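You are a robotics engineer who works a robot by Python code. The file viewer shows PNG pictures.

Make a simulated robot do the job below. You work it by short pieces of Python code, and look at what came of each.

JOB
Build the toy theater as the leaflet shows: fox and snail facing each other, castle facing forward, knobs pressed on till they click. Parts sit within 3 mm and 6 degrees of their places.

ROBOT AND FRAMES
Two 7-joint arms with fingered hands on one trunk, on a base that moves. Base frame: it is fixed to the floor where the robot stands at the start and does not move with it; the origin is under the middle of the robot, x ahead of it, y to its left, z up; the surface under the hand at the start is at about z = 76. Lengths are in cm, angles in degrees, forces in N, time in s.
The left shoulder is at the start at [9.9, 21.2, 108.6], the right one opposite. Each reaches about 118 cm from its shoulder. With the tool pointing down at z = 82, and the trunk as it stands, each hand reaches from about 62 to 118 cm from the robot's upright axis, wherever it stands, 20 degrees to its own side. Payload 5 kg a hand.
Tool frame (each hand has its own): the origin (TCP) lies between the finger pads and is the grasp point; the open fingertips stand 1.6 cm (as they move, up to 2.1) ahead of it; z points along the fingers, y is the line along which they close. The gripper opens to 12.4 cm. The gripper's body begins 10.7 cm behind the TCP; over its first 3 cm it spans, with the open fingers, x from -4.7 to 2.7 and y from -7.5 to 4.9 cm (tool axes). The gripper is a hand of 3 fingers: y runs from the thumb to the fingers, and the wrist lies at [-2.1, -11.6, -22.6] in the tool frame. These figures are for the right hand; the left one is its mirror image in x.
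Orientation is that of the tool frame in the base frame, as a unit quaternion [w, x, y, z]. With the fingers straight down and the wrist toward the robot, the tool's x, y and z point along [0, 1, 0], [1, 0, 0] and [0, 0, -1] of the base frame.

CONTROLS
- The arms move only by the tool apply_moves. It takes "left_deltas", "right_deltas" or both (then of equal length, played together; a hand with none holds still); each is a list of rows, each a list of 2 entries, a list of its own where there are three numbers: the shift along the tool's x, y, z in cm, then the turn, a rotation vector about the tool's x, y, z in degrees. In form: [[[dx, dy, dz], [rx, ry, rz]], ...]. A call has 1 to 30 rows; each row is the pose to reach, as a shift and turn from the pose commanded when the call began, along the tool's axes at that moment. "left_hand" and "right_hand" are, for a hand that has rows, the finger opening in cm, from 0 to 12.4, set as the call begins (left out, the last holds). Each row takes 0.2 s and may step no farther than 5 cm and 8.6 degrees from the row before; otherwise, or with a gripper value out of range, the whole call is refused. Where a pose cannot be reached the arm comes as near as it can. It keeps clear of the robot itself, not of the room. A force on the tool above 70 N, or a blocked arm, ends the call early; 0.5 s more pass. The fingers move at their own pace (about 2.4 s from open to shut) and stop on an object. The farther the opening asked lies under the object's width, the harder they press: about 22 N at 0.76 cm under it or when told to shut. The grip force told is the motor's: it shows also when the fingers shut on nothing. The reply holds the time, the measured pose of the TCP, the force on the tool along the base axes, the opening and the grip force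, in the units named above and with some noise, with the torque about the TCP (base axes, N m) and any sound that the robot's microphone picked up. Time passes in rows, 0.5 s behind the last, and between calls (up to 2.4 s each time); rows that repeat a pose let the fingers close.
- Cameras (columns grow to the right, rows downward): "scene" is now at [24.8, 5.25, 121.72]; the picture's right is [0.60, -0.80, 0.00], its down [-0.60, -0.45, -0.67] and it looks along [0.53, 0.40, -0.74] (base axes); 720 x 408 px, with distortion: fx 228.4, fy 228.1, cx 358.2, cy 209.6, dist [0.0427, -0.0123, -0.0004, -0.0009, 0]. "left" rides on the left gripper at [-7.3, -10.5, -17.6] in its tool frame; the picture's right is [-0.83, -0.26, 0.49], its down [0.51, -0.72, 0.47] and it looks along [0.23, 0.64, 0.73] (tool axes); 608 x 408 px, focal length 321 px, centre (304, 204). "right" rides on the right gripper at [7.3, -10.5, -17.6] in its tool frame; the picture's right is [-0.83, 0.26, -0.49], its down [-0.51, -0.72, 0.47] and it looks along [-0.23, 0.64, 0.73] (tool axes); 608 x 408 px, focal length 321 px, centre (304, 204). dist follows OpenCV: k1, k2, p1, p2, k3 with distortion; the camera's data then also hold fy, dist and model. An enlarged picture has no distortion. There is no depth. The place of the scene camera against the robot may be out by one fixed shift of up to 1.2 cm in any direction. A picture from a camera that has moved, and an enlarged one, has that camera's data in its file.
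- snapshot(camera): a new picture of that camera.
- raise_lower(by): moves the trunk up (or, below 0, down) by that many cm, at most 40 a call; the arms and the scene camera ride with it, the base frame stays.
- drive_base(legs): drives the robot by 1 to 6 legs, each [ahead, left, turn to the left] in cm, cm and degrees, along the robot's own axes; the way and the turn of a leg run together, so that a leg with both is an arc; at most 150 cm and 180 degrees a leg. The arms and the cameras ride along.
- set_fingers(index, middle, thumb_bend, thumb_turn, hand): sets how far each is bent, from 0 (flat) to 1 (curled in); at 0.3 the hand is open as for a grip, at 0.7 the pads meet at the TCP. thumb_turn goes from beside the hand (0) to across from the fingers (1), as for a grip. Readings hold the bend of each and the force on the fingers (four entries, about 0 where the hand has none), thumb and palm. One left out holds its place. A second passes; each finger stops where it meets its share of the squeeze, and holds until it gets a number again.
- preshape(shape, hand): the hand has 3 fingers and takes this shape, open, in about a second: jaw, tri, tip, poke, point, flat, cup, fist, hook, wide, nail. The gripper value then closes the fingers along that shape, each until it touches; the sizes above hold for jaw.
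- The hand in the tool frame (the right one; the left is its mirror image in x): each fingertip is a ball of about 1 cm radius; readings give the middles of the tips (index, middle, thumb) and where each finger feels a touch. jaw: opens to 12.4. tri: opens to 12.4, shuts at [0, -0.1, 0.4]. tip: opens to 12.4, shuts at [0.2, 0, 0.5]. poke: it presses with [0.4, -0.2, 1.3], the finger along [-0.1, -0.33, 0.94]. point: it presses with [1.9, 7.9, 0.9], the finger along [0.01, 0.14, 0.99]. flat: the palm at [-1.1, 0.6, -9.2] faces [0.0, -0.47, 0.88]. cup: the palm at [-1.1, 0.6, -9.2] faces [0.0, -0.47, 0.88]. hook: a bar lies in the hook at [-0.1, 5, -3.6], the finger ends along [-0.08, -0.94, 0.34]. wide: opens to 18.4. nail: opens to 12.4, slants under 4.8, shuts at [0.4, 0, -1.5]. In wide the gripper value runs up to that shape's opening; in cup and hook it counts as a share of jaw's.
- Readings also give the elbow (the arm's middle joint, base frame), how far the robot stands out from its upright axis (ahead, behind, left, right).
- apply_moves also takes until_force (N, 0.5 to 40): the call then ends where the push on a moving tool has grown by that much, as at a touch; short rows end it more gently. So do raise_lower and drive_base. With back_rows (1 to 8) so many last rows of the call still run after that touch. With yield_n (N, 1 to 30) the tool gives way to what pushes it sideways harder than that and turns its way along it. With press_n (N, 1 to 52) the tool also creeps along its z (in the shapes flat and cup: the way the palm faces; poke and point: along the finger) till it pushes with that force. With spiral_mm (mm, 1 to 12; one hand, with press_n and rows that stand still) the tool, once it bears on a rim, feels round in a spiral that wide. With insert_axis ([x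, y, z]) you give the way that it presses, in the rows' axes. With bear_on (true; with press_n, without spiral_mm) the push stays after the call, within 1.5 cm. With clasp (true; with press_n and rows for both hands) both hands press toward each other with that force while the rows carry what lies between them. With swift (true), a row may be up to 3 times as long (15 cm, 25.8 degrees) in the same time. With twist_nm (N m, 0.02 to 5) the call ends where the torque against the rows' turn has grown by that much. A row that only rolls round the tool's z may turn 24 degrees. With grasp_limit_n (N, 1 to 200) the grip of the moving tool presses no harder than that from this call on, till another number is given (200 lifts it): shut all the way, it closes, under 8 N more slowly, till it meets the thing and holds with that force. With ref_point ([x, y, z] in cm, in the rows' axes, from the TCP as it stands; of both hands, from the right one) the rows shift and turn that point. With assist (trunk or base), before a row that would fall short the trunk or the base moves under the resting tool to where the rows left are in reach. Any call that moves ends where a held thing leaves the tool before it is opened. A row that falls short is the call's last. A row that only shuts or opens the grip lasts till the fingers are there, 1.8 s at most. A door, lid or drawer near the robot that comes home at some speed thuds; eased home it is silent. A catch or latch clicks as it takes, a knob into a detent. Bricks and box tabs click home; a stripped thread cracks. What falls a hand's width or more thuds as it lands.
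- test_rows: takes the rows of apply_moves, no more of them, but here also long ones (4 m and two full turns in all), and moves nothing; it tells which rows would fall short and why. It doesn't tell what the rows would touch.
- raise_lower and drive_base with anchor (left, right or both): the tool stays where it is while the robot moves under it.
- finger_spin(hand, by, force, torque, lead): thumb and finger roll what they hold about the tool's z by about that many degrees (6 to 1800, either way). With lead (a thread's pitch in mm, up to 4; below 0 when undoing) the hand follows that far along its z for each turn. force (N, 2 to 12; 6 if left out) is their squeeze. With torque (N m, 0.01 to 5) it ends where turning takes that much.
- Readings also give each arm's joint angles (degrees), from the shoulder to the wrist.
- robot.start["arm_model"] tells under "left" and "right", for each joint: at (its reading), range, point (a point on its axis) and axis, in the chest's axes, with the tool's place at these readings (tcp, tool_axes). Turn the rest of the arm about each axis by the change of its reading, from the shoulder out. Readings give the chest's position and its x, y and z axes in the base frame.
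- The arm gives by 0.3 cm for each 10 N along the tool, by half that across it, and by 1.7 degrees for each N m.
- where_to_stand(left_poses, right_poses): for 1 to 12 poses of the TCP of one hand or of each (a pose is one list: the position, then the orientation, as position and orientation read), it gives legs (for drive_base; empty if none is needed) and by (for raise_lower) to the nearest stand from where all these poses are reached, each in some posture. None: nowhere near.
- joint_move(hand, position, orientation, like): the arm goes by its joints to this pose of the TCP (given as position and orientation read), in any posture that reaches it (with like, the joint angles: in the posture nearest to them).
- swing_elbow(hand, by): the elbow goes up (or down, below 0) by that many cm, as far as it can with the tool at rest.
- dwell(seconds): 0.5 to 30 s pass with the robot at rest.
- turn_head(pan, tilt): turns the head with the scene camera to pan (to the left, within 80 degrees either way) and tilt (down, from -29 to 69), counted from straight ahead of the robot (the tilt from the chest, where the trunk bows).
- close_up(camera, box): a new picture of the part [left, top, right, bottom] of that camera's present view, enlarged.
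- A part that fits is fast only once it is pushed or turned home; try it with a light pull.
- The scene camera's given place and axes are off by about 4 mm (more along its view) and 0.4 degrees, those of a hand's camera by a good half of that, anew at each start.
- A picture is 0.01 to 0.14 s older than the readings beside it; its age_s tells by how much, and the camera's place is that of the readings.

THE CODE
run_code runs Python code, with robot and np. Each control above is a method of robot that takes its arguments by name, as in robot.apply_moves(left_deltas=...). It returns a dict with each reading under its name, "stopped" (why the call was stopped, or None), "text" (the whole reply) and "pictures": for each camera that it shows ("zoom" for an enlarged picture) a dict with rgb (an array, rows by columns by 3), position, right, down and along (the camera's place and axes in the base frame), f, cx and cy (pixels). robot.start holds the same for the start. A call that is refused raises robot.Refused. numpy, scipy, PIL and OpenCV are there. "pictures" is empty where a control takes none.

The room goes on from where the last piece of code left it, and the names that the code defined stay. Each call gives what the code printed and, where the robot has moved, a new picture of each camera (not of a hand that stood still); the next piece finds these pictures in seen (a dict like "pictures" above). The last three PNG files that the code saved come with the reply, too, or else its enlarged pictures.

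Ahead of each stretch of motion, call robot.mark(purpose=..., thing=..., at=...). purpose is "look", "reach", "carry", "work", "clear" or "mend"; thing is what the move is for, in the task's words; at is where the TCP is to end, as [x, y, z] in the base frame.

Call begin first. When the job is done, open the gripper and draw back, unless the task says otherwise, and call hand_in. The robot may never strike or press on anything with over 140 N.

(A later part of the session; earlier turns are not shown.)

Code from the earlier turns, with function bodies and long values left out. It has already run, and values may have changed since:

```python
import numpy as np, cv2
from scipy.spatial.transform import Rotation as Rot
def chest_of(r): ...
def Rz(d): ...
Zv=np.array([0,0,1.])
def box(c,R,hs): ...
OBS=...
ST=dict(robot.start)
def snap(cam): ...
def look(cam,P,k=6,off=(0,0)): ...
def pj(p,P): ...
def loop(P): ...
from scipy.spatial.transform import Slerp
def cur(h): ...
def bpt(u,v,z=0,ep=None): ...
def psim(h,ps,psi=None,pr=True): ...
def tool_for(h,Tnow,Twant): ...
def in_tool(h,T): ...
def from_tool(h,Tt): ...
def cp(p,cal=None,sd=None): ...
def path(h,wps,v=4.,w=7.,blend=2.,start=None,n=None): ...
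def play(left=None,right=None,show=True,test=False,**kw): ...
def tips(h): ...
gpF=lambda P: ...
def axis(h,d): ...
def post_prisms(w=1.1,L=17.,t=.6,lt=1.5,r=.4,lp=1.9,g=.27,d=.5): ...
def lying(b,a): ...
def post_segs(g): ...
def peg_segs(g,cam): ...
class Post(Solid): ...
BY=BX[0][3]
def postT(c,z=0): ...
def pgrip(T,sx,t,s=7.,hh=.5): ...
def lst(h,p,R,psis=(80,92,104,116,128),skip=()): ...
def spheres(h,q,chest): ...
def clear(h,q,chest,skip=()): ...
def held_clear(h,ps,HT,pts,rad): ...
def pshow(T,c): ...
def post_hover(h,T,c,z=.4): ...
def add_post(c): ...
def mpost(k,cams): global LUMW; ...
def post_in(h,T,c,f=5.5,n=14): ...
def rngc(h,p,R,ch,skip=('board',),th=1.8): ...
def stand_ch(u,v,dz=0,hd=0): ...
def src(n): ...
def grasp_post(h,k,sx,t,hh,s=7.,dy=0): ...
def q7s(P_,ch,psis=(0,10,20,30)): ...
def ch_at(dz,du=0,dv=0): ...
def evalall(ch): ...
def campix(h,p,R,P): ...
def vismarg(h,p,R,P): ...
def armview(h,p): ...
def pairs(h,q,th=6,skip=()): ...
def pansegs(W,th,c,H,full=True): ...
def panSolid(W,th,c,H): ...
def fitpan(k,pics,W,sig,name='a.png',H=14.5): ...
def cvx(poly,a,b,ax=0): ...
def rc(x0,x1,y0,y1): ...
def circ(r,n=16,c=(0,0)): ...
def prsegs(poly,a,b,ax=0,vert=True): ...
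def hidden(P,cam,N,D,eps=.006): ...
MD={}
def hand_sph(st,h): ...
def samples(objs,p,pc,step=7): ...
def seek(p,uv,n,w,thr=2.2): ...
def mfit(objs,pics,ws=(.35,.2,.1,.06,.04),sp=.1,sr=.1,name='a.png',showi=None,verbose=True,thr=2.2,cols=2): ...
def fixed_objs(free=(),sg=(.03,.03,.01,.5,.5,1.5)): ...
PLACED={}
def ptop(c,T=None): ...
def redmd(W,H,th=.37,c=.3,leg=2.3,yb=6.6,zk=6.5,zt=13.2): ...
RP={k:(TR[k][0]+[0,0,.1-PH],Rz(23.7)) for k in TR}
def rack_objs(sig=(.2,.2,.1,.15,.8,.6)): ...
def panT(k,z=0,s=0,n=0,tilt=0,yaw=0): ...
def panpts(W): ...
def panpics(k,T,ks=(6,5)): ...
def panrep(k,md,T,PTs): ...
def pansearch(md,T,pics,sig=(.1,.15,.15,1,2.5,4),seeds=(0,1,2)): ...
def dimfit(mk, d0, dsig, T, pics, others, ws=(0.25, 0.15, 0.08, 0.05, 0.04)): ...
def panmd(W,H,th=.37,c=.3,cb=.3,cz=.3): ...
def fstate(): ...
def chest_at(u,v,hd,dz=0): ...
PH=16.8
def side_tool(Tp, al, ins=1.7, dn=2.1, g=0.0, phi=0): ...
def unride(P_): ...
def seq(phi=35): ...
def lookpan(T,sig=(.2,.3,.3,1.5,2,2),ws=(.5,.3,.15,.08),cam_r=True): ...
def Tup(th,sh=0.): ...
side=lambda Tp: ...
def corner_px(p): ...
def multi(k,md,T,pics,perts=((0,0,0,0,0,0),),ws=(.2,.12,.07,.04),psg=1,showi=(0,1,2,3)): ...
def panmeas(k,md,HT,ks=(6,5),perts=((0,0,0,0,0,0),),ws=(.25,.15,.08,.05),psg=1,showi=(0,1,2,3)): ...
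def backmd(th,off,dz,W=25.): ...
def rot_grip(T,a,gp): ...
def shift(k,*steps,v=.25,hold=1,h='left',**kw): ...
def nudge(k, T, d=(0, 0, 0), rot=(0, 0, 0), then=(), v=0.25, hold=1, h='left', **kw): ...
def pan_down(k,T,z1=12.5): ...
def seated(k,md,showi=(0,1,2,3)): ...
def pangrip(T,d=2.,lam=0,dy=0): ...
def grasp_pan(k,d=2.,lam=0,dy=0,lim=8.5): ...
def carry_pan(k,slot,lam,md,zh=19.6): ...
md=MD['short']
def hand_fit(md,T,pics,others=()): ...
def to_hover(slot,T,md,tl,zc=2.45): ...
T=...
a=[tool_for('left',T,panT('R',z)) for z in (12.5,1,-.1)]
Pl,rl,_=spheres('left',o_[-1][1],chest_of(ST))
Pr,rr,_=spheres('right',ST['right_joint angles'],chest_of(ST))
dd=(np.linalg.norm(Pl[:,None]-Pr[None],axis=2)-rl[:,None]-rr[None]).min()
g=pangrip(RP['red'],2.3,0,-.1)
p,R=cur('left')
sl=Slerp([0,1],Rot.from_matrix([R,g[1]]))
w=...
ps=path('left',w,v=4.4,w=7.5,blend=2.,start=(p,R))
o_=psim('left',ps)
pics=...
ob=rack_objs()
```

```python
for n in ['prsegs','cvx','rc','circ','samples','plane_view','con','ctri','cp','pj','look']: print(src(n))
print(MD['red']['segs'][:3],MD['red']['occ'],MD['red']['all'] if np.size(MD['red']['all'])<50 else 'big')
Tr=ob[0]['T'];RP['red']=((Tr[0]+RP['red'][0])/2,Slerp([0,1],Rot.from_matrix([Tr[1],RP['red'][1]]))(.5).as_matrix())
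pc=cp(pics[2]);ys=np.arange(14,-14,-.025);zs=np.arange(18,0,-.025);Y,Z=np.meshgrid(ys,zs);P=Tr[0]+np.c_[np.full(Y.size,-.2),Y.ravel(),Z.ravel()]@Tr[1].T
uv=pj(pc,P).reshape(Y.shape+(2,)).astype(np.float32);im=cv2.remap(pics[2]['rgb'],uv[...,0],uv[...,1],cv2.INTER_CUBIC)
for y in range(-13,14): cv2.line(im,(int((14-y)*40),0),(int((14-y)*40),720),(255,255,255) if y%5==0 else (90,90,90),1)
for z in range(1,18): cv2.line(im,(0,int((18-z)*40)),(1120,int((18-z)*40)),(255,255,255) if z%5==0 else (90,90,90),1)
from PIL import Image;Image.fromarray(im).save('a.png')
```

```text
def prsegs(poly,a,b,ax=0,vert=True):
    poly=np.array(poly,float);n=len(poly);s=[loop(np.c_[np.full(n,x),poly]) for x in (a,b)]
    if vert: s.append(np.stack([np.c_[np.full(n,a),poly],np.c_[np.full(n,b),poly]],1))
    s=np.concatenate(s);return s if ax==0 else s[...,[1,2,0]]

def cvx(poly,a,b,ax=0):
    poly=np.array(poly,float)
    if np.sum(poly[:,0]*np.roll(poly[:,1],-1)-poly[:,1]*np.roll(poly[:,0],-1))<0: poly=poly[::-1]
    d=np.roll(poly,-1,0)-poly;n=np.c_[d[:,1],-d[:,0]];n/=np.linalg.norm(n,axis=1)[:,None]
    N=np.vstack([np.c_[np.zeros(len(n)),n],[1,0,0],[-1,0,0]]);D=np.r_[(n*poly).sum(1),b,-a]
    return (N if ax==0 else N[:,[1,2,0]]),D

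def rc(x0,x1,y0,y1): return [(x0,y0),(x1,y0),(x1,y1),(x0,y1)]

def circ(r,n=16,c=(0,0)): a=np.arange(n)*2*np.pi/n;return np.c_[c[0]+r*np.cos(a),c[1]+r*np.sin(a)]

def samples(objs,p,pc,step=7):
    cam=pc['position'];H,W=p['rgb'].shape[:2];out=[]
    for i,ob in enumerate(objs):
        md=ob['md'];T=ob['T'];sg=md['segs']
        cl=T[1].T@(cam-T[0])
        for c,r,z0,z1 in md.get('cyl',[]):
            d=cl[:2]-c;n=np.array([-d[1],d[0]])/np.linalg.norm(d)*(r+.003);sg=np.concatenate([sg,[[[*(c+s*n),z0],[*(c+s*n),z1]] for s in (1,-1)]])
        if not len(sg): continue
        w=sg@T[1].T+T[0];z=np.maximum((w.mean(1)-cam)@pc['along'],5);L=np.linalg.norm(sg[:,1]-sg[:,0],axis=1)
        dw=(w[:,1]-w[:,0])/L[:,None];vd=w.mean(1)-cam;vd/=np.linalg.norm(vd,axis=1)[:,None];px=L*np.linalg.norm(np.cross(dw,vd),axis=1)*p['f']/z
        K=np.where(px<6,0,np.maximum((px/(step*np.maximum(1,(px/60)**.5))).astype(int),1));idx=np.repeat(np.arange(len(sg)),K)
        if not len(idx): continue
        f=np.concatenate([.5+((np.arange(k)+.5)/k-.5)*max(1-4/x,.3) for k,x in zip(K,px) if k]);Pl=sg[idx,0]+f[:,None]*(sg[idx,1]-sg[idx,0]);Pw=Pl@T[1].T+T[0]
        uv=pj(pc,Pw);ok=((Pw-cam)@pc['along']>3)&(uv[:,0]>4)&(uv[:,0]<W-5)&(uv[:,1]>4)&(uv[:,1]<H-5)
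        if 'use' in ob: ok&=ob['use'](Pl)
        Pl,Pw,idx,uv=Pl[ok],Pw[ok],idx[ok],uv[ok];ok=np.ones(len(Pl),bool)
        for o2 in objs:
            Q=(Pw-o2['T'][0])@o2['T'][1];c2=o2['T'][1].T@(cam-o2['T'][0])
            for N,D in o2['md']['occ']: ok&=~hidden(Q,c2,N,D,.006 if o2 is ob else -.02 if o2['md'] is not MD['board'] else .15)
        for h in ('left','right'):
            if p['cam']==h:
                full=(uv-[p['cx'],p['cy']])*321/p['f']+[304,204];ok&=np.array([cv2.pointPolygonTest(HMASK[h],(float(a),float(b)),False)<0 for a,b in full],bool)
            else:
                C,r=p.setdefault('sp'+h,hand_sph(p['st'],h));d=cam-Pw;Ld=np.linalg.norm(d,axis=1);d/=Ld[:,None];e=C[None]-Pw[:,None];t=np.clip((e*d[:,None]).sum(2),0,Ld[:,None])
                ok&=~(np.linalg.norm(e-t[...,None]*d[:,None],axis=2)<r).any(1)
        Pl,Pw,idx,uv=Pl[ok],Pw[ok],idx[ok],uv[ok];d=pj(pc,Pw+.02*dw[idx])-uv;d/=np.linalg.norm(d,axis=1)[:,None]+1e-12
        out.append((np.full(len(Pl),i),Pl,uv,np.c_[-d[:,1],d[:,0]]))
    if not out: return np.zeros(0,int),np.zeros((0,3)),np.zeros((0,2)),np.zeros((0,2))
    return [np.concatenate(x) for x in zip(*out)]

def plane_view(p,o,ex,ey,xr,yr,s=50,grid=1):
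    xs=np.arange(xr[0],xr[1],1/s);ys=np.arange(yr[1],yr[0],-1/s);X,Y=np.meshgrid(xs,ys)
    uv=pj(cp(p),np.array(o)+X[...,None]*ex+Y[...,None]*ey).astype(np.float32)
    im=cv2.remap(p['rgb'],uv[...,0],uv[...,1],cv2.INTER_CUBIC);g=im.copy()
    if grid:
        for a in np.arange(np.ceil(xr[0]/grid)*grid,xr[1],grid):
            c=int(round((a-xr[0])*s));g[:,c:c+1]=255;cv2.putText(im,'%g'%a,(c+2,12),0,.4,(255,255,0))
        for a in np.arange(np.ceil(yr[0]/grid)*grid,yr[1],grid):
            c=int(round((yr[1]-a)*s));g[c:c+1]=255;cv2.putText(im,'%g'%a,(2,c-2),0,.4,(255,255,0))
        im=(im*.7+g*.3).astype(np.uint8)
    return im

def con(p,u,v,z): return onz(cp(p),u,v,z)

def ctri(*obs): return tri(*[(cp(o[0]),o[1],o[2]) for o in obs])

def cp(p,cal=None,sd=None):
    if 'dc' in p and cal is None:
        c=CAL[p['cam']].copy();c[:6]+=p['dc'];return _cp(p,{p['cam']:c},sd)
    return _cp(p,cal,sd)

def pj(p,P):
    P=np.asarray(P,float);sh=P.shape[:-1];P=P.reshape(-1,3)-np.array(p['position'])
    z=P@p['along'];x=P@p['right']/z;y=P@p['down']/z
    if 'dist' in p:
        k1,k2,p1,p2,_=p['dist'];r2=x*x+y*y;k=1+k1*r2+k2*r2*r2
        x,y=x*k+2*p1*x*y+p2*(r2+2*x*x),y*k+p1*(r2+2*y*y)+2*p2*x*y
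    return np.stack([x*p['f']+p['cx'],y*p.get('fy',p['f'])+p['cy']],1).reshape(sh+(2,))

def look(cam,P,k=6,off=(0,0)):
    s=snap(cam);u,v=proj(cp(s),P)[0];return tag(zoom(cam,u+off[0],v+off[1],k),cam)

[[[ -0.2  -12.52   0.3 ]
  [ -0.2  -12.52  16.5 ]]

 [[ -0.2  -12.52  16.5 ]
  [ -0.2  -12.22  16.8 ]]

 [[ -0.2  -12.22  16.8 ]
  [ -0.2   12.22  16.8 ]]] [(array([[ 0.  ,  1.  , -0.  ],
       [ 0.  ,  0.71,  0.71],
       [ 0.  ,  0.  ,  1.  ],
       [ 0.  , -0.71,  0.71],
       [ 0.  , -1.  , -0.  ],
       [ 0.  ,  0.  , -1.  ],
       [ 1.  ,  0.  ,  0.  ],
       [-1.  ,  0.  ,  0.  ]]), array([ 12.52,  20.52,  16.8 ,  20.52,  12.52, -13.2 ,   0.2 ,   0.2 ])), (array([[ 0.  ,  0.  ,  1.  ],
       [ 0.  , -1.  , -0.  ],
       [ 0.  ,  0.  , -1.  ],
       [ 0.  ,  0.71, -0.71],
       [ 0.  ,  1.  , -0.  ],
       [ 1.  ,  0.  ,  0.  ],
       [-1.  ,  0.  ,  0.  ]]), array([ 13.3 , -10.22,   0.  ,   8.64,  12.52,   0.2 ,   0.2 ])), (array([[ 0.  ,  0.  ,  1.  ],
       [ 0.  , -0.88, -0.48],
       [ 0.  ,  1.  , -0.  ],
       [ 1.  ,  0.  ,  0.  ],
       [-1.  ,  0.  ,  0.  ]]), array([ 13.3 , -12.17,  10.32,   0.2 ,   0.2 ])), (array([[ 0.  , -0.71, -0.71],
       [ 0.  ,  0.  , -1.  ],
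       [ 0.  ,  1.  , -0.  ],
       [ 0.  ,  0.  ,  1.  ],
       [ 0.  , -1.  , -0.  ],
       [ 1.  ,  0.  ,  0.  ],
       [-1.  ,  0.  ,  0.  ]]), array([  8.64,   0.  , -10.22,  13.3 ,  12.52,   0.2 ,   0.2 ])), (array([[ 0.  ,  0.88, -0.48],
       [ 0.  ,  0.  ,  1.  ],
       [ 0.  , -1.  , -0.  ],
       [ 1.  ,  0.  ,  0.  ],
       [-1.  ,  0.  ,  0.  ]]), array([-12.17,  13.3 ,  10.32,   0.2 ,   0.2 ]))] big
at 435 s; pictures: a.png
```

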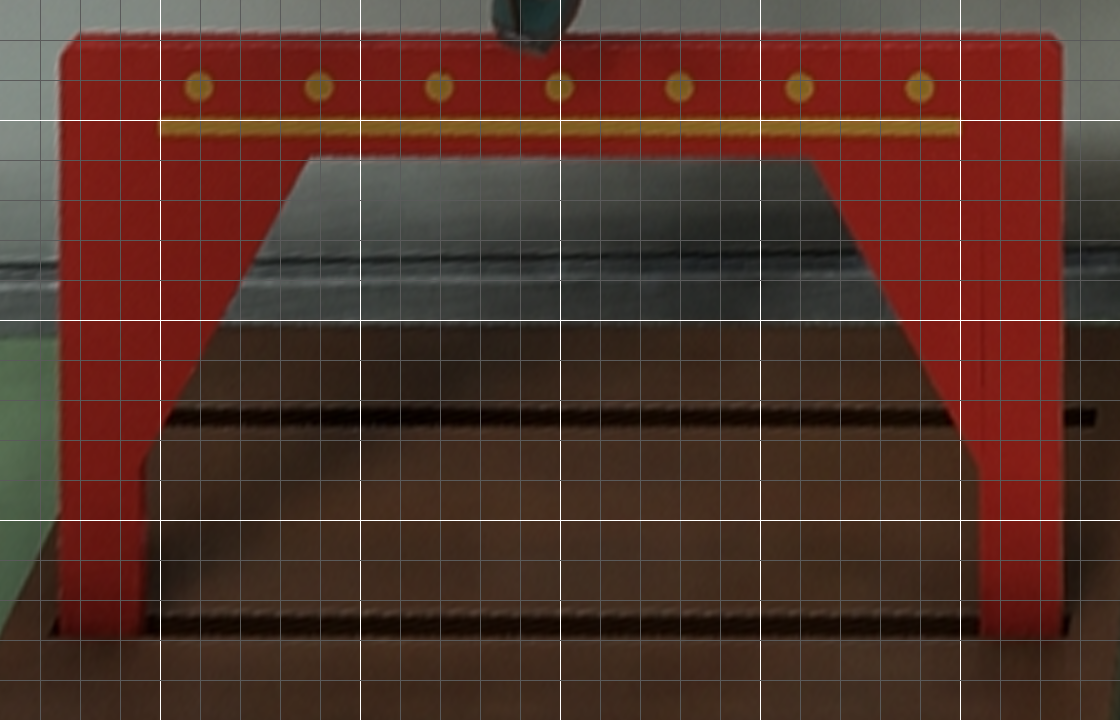

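```python
W2=12.52
outl=[(-W2+.3,0),(-W2,.3),(-W2,16.5),(-W2+.3,16.8),(W2-.3,16.8),(W2,16.5),(W2,.3),(W2-.3,0),(10.52,0),(10.52,6.3),(6.25,14.03),(-6.25,14.03),(-10.52,6.3),(-10.52,0)]
sg=prsegs(outl,-.2,.2);st=loop(np.c_[np.full(4,-.21),rc(-10,10,14.6,15.05)])
occ=[cvx([(-W2,14.03),(W2,14.03),(W2,16.5),(W2-.3,16.8),(-W2+.3,16.8),(-W2,16.5)],-.2,.2)]
for s in (1,-1):
    occ+=[cvx([(s*10.52,0),(s*(W2-.3),0),(s*W2,.3),(s*W2,14.1),(s*10.52,14.1)],-.2,.2),cvx([(s*10.6,6.15),(s*10.6,14.1),(s*6.21,14.1)],-.2,.2)]
MD['red']=dict(MD['red'],segs=np.concatenate([sg,st]),occ=occ);md=MD['red']
ob=rack_objs();mfit(ob,pics,ws=(.2,.1,.06),name='b.png');RP['red']=ob[0]['T'];print(RP['red'][0]+PH*RP['red'][1][:,2])
ok=grasp_pan('red',1.25,0,-.1);print(ok)
ps,HT,hc=carry_pan('red','red',0,md)
```

```text
inliers [335] [(74, 0.46), (103, 0.3), (143, 0.24), (51, 0.24)]
[76.17 47.   93.33]
t 437.0 None {}
  left p [75.96, 46.62, 92.13] F [-1.1, 0.3, -0.8] gap 1.69 err [-0.21 -0.05  0.04] 0.4 psi 90 (-0.3, 'fing-pan_red') [ 79  41 -91  89  46 -54  57]
  tips [[-0.82, 0.94, 0.49], [1.56, 0.92, 0.45], [0.03, -1.13, 0.32]] ff [4.3, 3.3, 7.5]
 F [0.4, 0.8, -0.2] gap 0.11 gf 8.3 [[-0.86, 0.16, 0.57], [1.6, 0.04, 0.5], [0.09, -0.3, 0.3]]
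True
unreach 0 min (10.3, 'hand-wall') psi [90, 90, 90, 90, 90, 90, 90, 90, 90] end q [  97.    8.  -91.  131.   54. -104.  110.] marg 11
29 (1.5, 'postFR', 19)
at 439 s; pictures: scene, left, b.png, a.png
```

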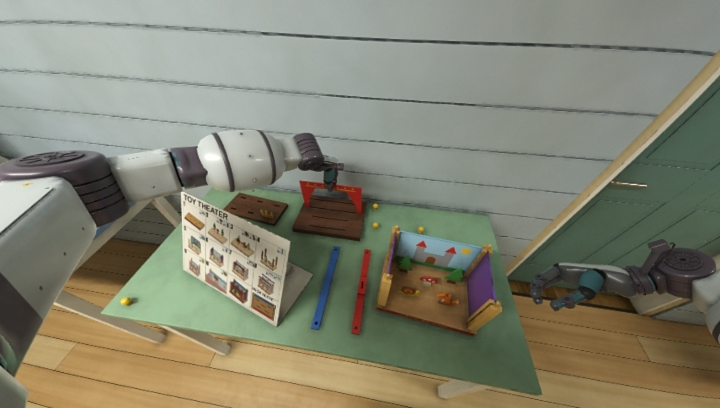

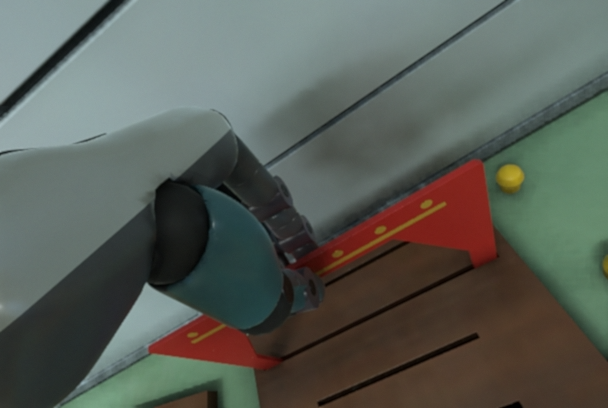

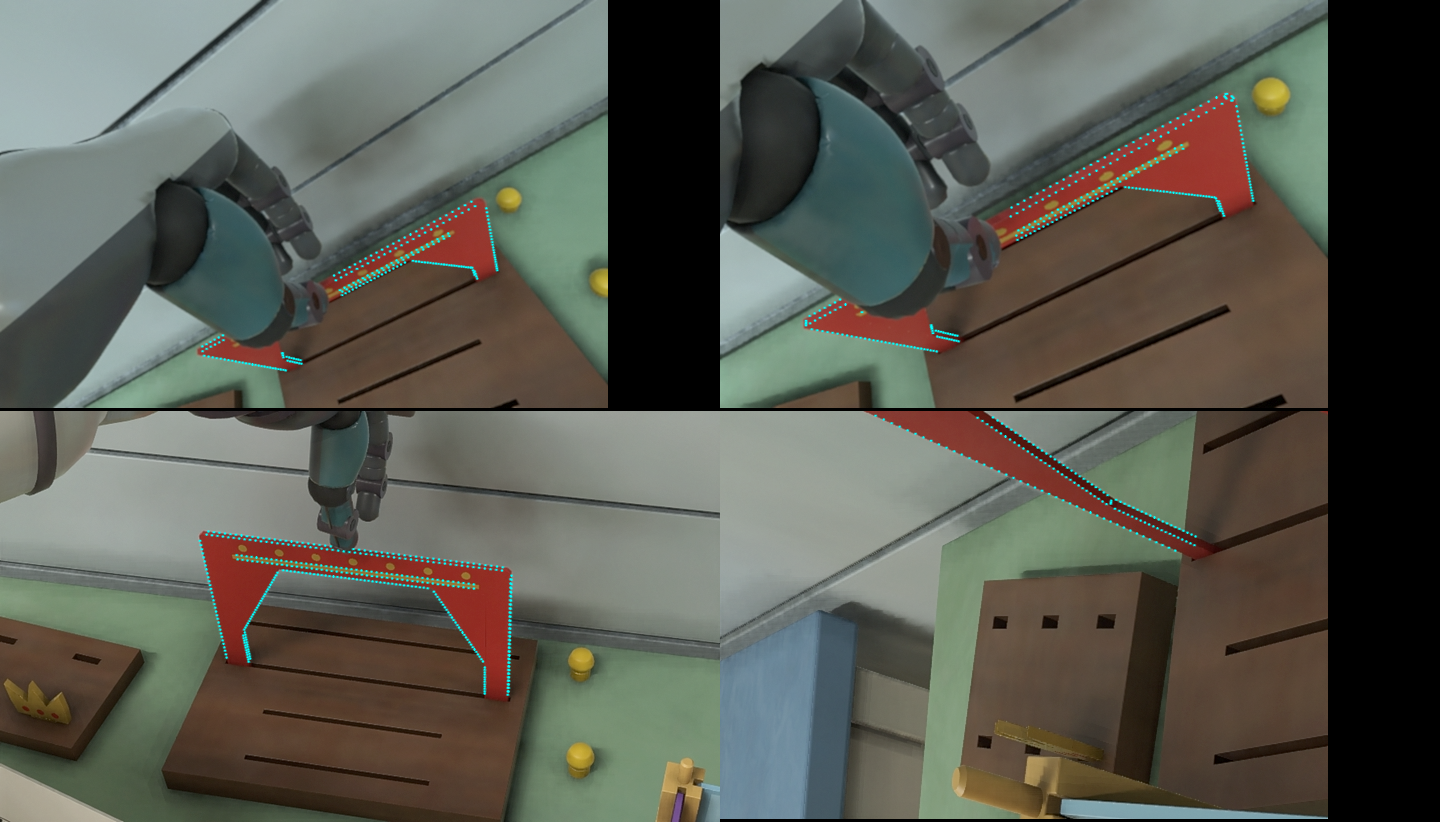

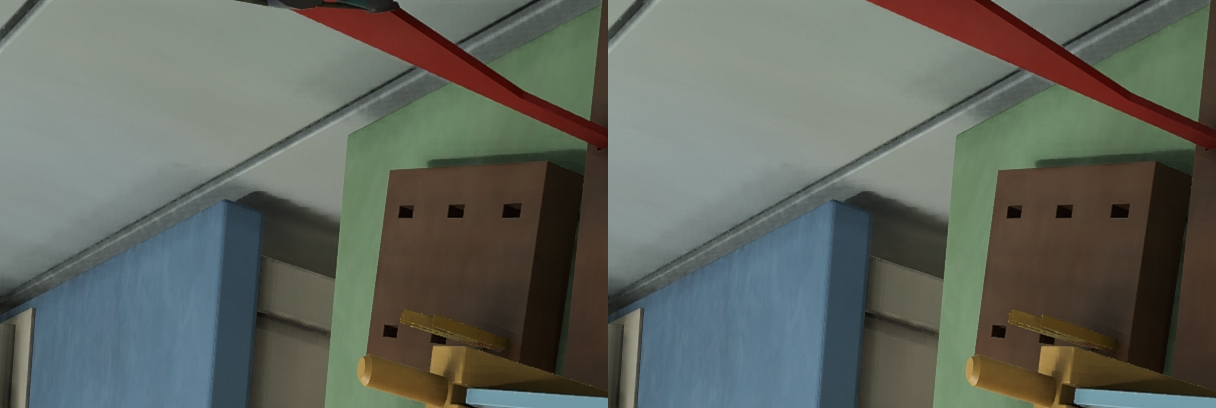

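```python
robot.mark(purpose='carry',thing='red front frame',at=list(map(float,tool_for('left',from_tool('left',HT),panT('red',0))[0])))
print([np.round(x[0],2) for x in ps[:9]])
ps_full=ps;RPr=RP.pop('red')
r=play(left=ps[:8]);tips('left')
T=from_tool('left',HT)
pics=[look('scene',T[0]+8*Zv,5),snap('left'),look('right',T[0]+5*Zv,4)]
T=hand_fit(md,T,pics);H2=in_tool('left',T);print('in-hand change',(H2[0]-HT[0])@HT[1],Rot.from_matrix(HT[1].T@H2[1]).as_rotvec(degrees=True),T[0])
```

```text
[array([76.07, 46.65, 92.23]), array([76.07, 46.65, 92.57]), array([76.07, 46.65, 93.07]), array([76.07, 46.65, 93.88]), array([76.03, 46.63, 95.19]), array([75.67, 46.47, 97.3 ]), array([ 74.95,  46.16, 100.05]), array([ 74.11,  45.8 , 103.04]), array([ 73.26,  45.44, 106.02])]
t 441.5 None {}
  left p [74.11, 45.66, 102.9] F [0.3, -0.3, -0.4] gap 0.05 err [ 0.   -0.14 -0.14] 0.3 psi 89 (12.6, 'hand-wall') [ 86  45 -89  98  52 -62  57]
  tips [[-0.82, 0.94, 0.49], [1.6, 0.93, 0.44], [0.03, -1.13, 0.32]] ff [4.3, 2.6, 6.9]
inliers [277] [(171, 0.31), (90, 0.34), (38, 0.24)]
in-hand change [-0.72  0.12  0.04] [0.51 1.85 1.37] [73.1  45.71 87.41]
at 441 s; pictures: scene, left, a.png
```

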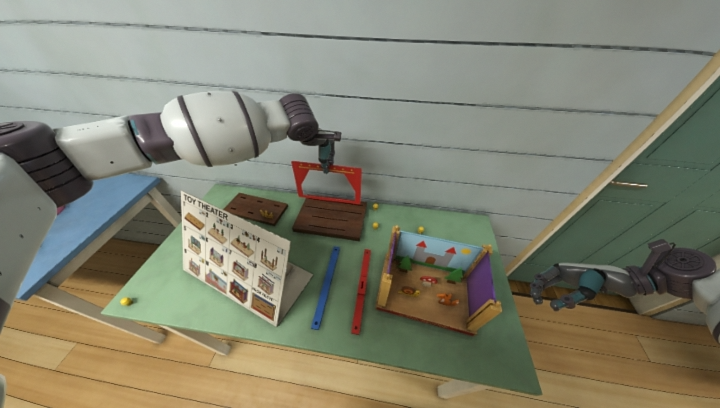

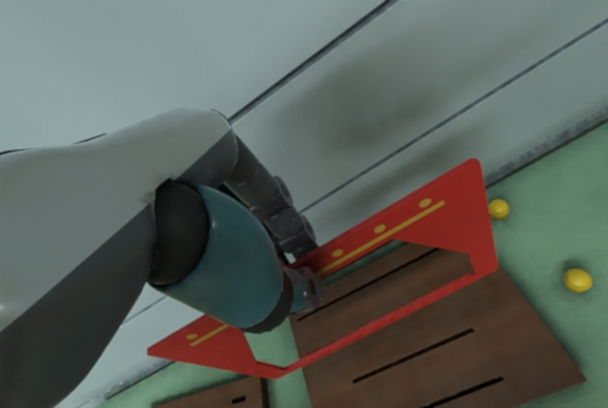

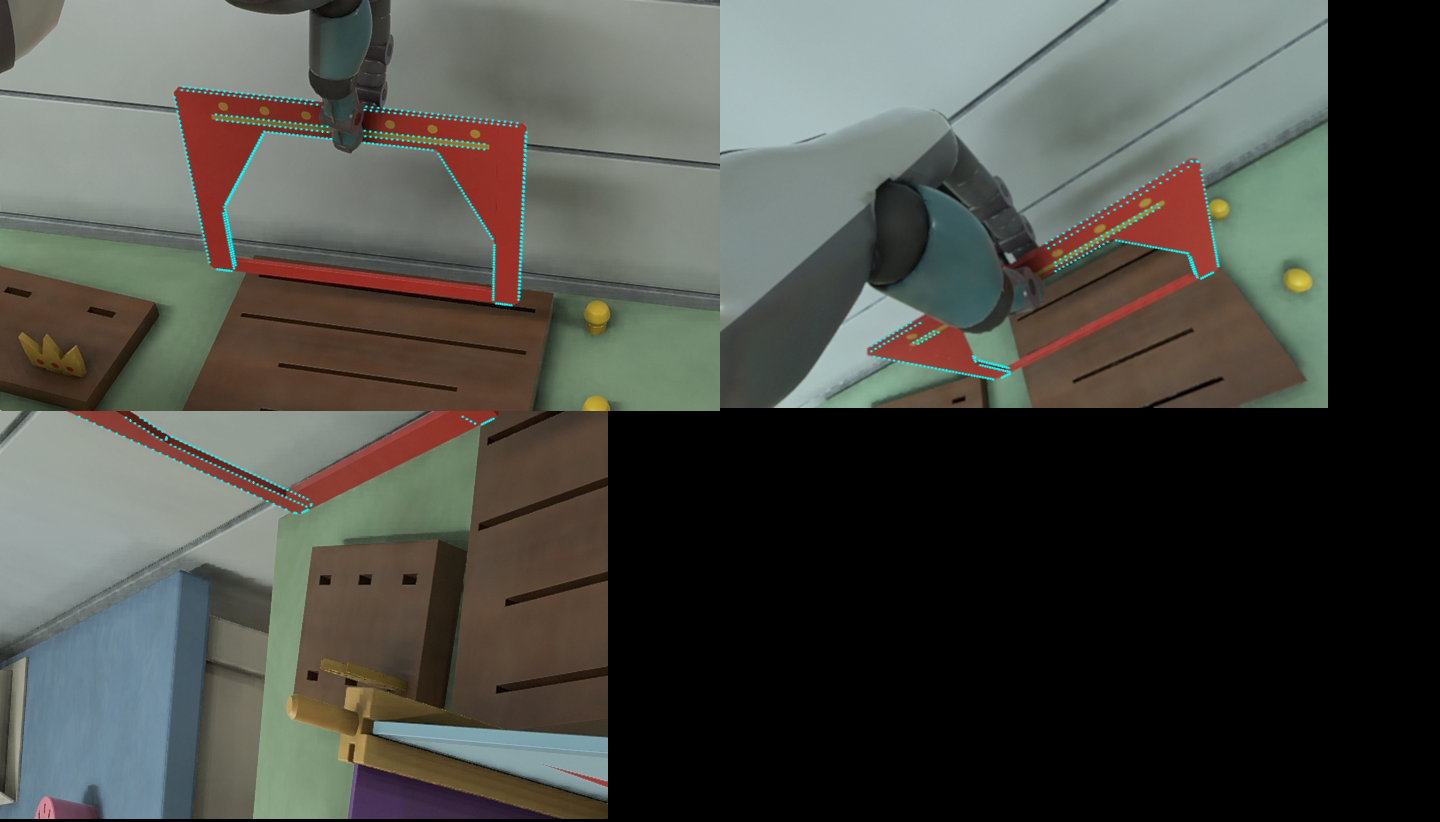

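```python
outl=[(-W2+.3,0),(-W2,.3),(-W2,16.5),(-W2+.3,16.8),(W2-.3,16.8),(W2,16.5),(W2,.3),(W2-.3,0)];inn=[(10.52,1.2),(10.52,6.3),(6.25,14.03),(-6.25,14.03),(-10.52,6.3),(-10.52,1.2)]
MD['red']=dict(MD['red'],segs=np.concatenate([prsegs(outl,-.2,.2),prsegs(inn,-.2,.2),st]),occ=occ+[cvx(rc(-10.6,10.6,0,1.2),-.2,.2)]);md=MD['red']
ob=[dict(n='p',md=md,T=T,sig=(.2,.15,.15,.7,1,1))];mfit(ob,pics,ws=(.15,.08));T=ob[0]['T'];HT=in_tool('left',T)
ps,hc=to_hover('red',T,md,-2.3)
print([np.round(x[0],1) for x in ps[::3]])
print(play(left=ps,test=True))
a=[tool_for('left',T,panT('red',z)) for z in (16,12.5,6,1,-.1)];o_=psim('left',ps+a);print([(np.round(x[1]),x[2]) for x in o_[-5:]])
print(play(left=ps[2::3]+a,test=True))
```

```text
inliers [390] [(213, 0.28), (134, 0.32), (79, 0.39)]
unreach 0 min (12.7, 'hand-wall') psi [89, 89, 89, 89, 89, 89, 89, 89] end q [  96.   10.  -91.  134.   51. -102.  109.] marg 10
22 (1.8, 'postFL', 18)
[array([ 73.9,  45.3, 103.7]), array([ 72.4,  40.9, 110.6]), array([ 69.9,  34. , 114.9]), array([ 66.8,  25.3, 115.9]), array([ 63.7,  16.6, 116.1]), array([ 60.6,   7.8, 116. ]), array([ 57.5,  -0.8, 115.8]), array([ 56.8,  -2.9, 114.4])]
every row is in reach
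left fingertips at the last pose, as now bent (base frame): [[58.0, -3.5, 114.0], [57.3, -1.2, 114.0], [55.9, -3.3, 114.1]]
unreach 0 min (7.6, 'tip-figs') psi [89, 89, 89, 89, 89, 89, 89, 89, 89] end q [  84.    8. -110.  125.   30.  -95.  112.] marg 10
[(array([  94.,    9.,  -95.,  132.,   47., -103.,  109.]), (15.9, 'tip-postFR')), (array([  92.,    9.,  -98.,  131.,   43., -101.,  110.]), (13.5, 'tip-postFR')), (array([  88.,    9., -104.,  129.,   36.,  -98.,  111.]), (10.3, 'fing-postFR')), (array([  84.,    8., -109.,  126.,   31.,  -96.,  112.]), (8.5, 'fing-postFR')), (array([  84.,    8., -110.,  125.,   30.,  -95.,  112.]), (7.6, 'tip-figs'))]
every row is in reach
left fingertips at the last pose, as now bent (base frame): [[58.2, -4.0, 94.0], [57.4, -1.7, 94.1], [56.0, -3.8, 94.1]]
at 441 s; pictures: scene, a.png
```

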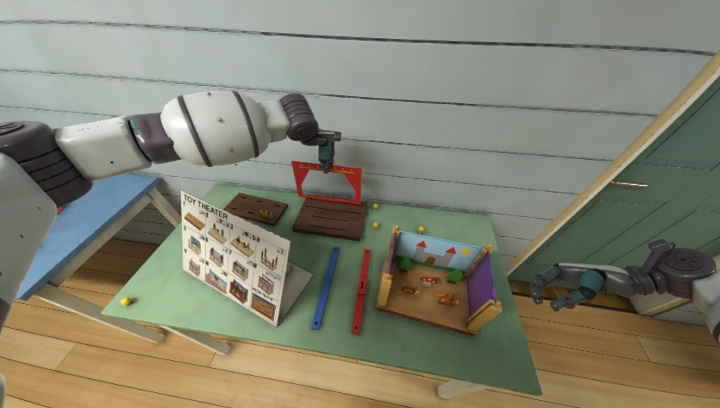

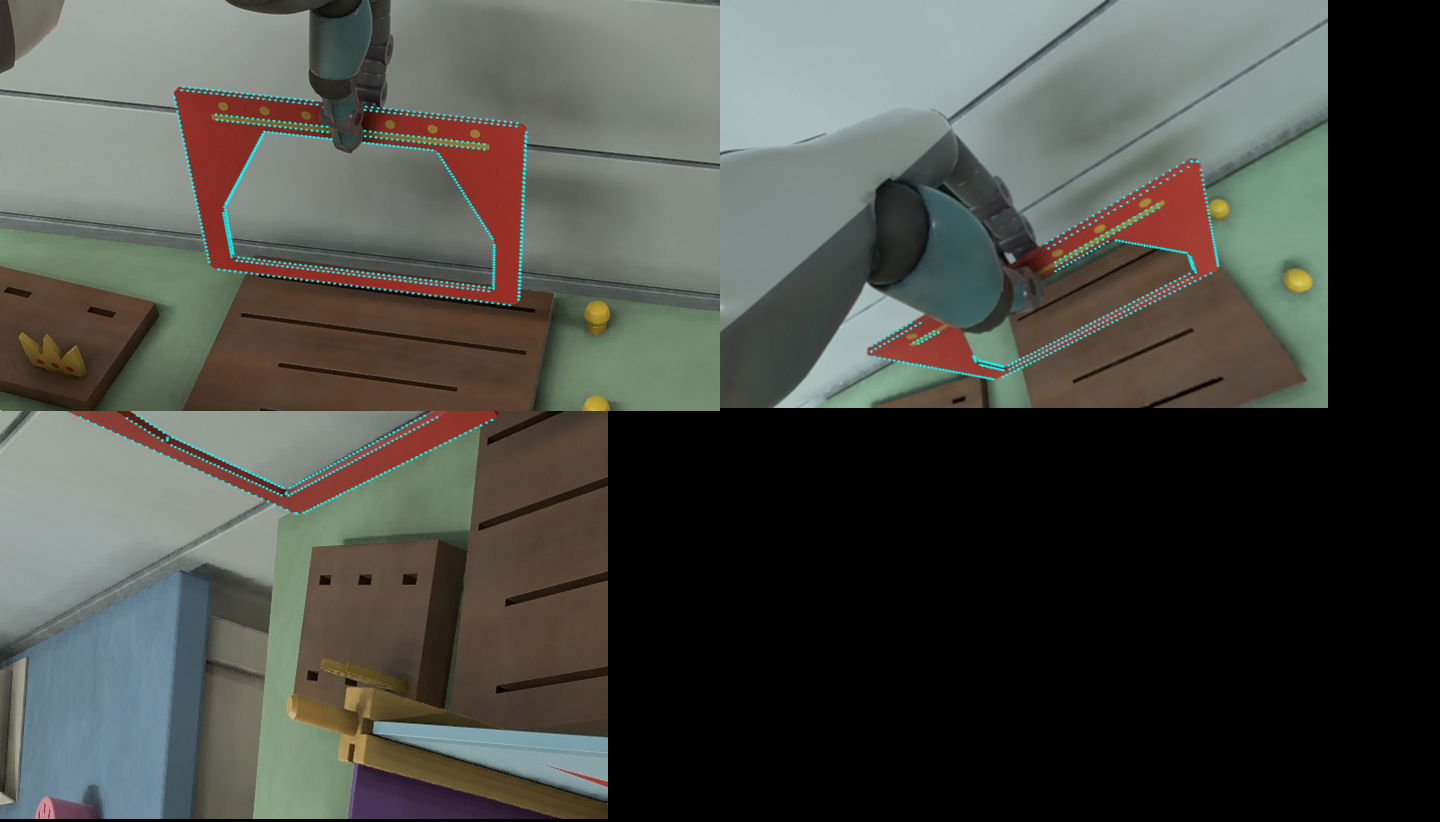

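```python
r=play(left=ps+[ps[-1]])
PP=((0,0,0,0,0,0),(.1,0,0,0,0,1.),(-.1,0,0,0,0,-1.),(.2,0,0,0,0,0),(-.2,0,0,0,0,0))
T,pp,ob=panmeas('red',md,HT,ks=(6,4),perts=PP,psg=.5,showi=(0,1,2,3,4,7))
```

```text
t 446.2 None {}
  left p [56.85, -3.16, 114.47] F [0.3, 0.0, -0.7] gap 0.06 err [ 0.1  -0.25  0.12] 0.3 psi 93 (19.1, 'tip-postFL') [100  10 -93 133  53 -99 112]
640 630 641 630 641 inliers [649  99  90 376 393  55   0 142  71  68] [(245, 0.36), (205, 0.5), (196, 0.43), (130, 0.5), (435, 0.48), (280, 0.49), (361, 0.47), (473, 0.33)]
panel centre n,s,z [-0.15 -0.3  19.94] tilt,pitch,yaw [-2.33  0.8   0.02]
   FL corner n -0.155 s 12.21 z-top 2.53 | edge-post n -0.168 engaged 0.17 | post top dn 0.01 ds 0.04
   FR corner n -0.139 s -12.81 z-top 3.55 | edge-post n -0.122 engaged 0.80 | post top dn -0.02 ds -0.02
   in-hand change [-0.1   0.07 -0.03] [-0.03  0.58 -0.18]
at 446 s; pictures: scene, left, a.png
```

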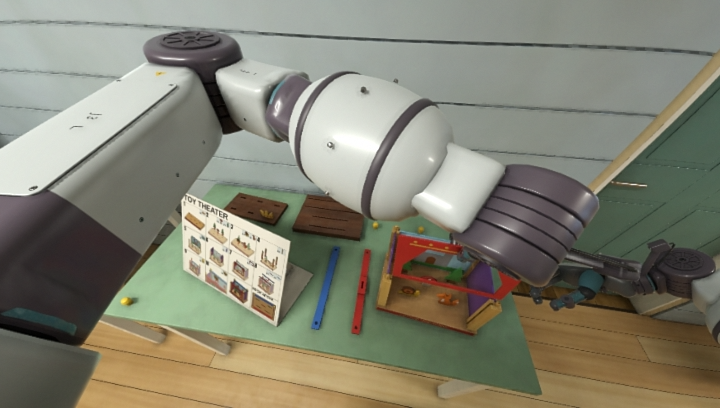

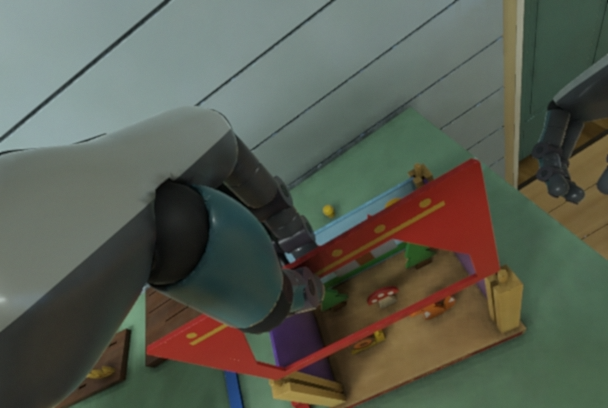

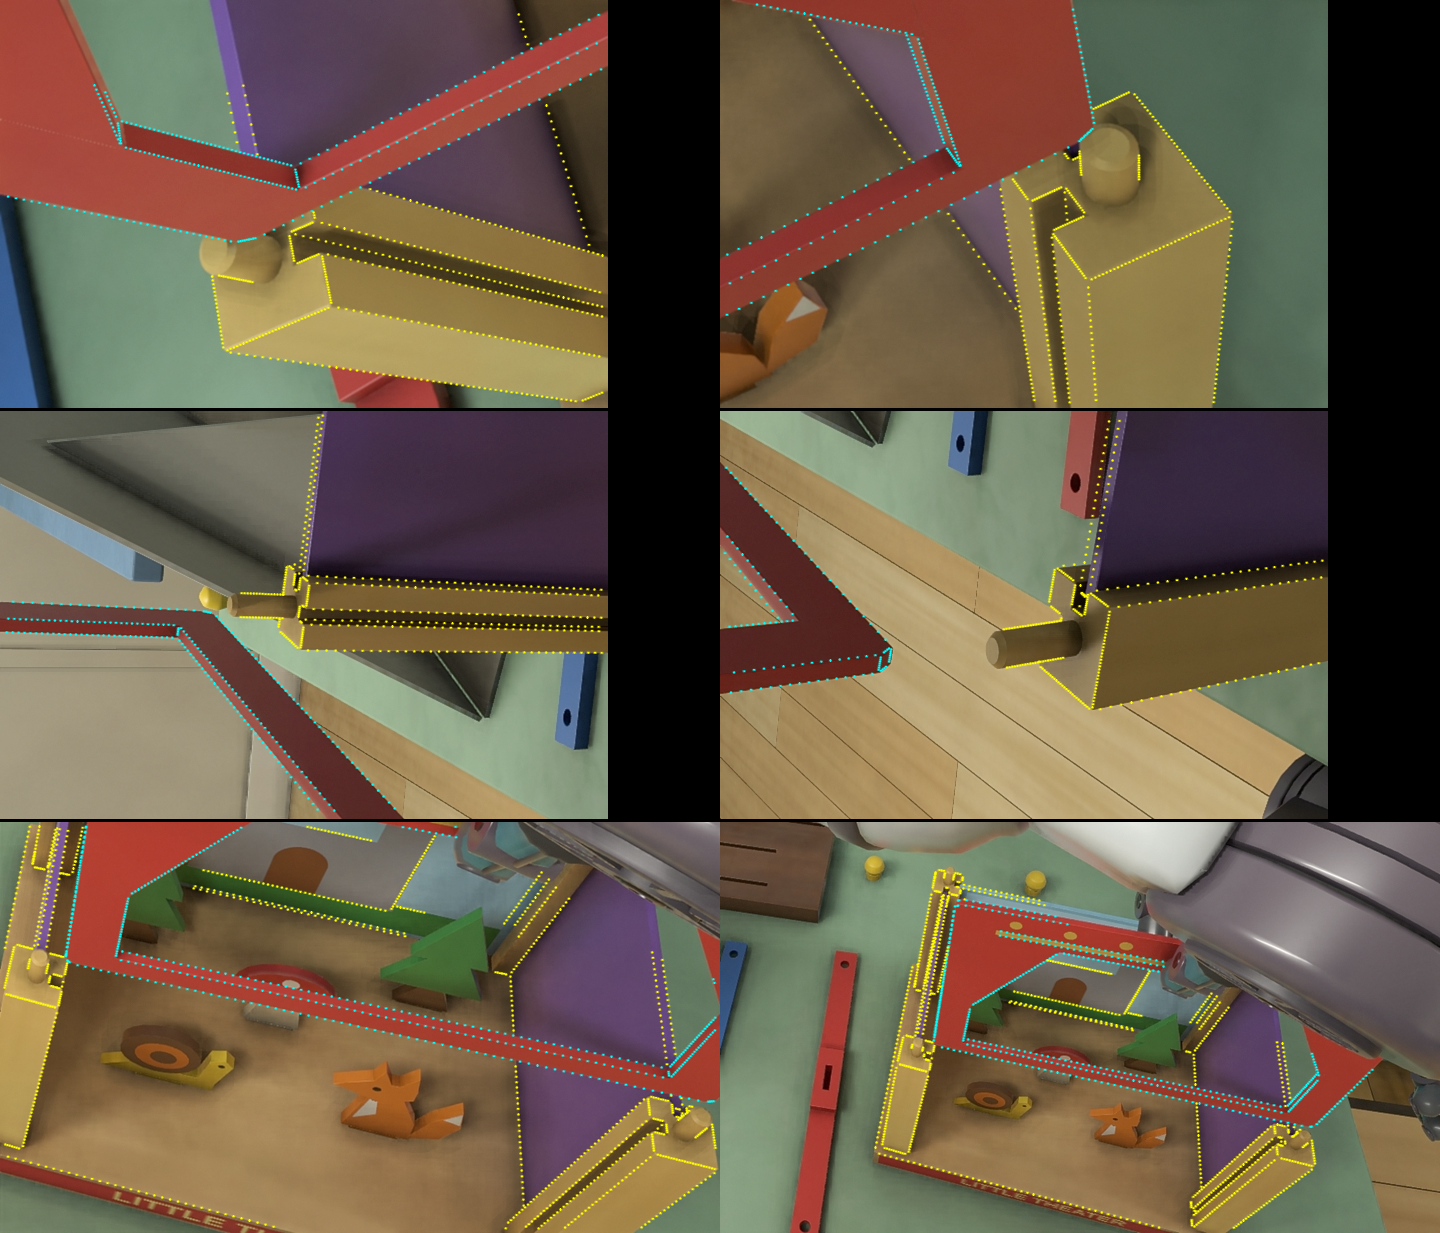

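```python
HT=in_tool('left',T)
r=shift('red',(.15,.16,-.5),(0,0,-1.7),v=.4)
T,pp,ob=panmeas('red',md,HT,ks=(6,4),perts=PP,psg=.5)
```

```text
t 447.9 None {}
  left p [57.09, -2.83, 112.3] F [-0.1, -0.2, -0.1] gap 0.06 err [ 0.21 -0.03  0.11] 0.2 psi 93 (17.2, 'tip-postFL') [ 98  10 -95 133  50 -99 112]
638 350 638 305 639 inliers [640  77  68 344 354  52   0 127  65  48] [(223, 0.35), (190, 0.63), (199, 0.38), (157, 0.46), (366, 0.47), (299, 0.53), (368, 0.51), (350, 0.33)]
panel centre n,s,z [-0.   -0.1  17.68] tilt,pitch,yaw [-2.38  0.84 -0.02]
   FL corner n -0.003 s 12.40 z-top 0.27 | edge-post n -0.002 engaged 0.37 | post top dn -0.00 ds 0.04
   FR corner n -0.003 s -12.61 z-top 1.30 | edge-post n 0.035 engaged 0.60 | post top dn -0.04 ds -0.01
   in-hand change [-0.19 -0.03 -0.09] [-0.04  0.04 -0.04]
at 448 s; pictures: scene, left, a.png
```

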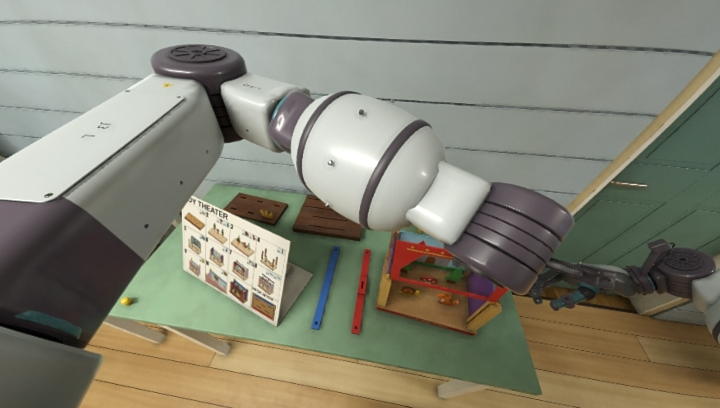

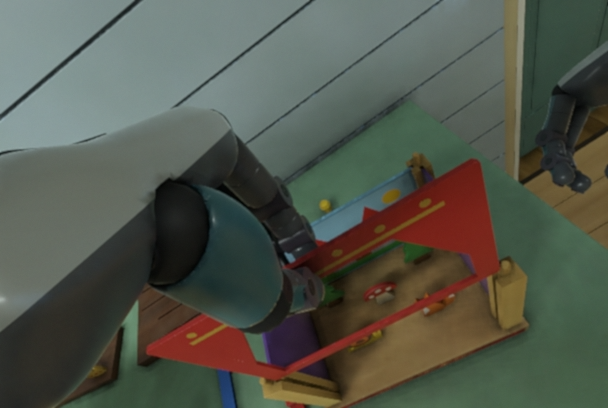

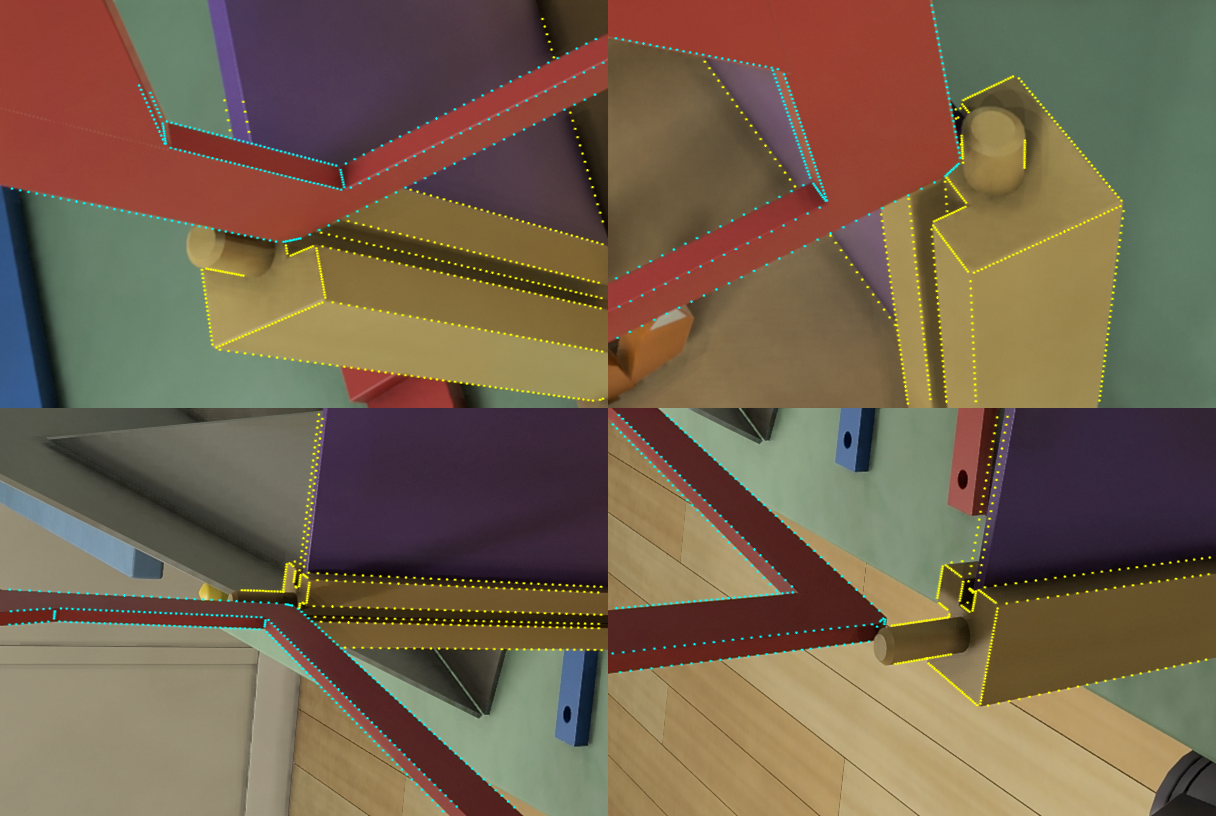

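```python
HT=in_tool('left',T)
r=shift('red',(0,-.1,-.2),(0,0,-.7),v=.25)
T,pp,ob=panmeas('red',md,HT,ks=(6,4),perts=PP,psg=.7)
```

```text
t 449.3 None {}
  left p [57.07, -3.0, 111.35] F [0.3, 0.2, -0.6] gap 0.06 err [ 0.09 -0.1   0.02] 0.1 psi 93 (16.7, 'tip-postFL') [ 97  10 -96 133  49 -98 112]
649 650 383 649 301 inliers [654  74  66 319 350  48   0 120  50  61] [(213, 0.33), (183, 0.54), (202, 0.39), (163, 0.51), (350, 0.5), (295, 0.5), (373, 0.47), (324, 0.27)]
panel centre n,s,z [ 0.   -0.22 16.81] tilt,pitch,yaw [-2.34  0.76 -0.05]
   FL corner n 0.010 s 12.29 z-top -0.60 | edge-post n 0.025 engaged 0.26 | post top dn -0.01 ds 0.05
   FR corner n -0.006 s -12.73 z-top 0.42 | edge-post n 0.060 engaged 0.74 | post top dn -0.07 ds 0.00
   in-hand change [0.08 0.03 0.08] [ 0.04 -0.08 -0.03]
at 449 s; pictures: scene, left, a.png
```

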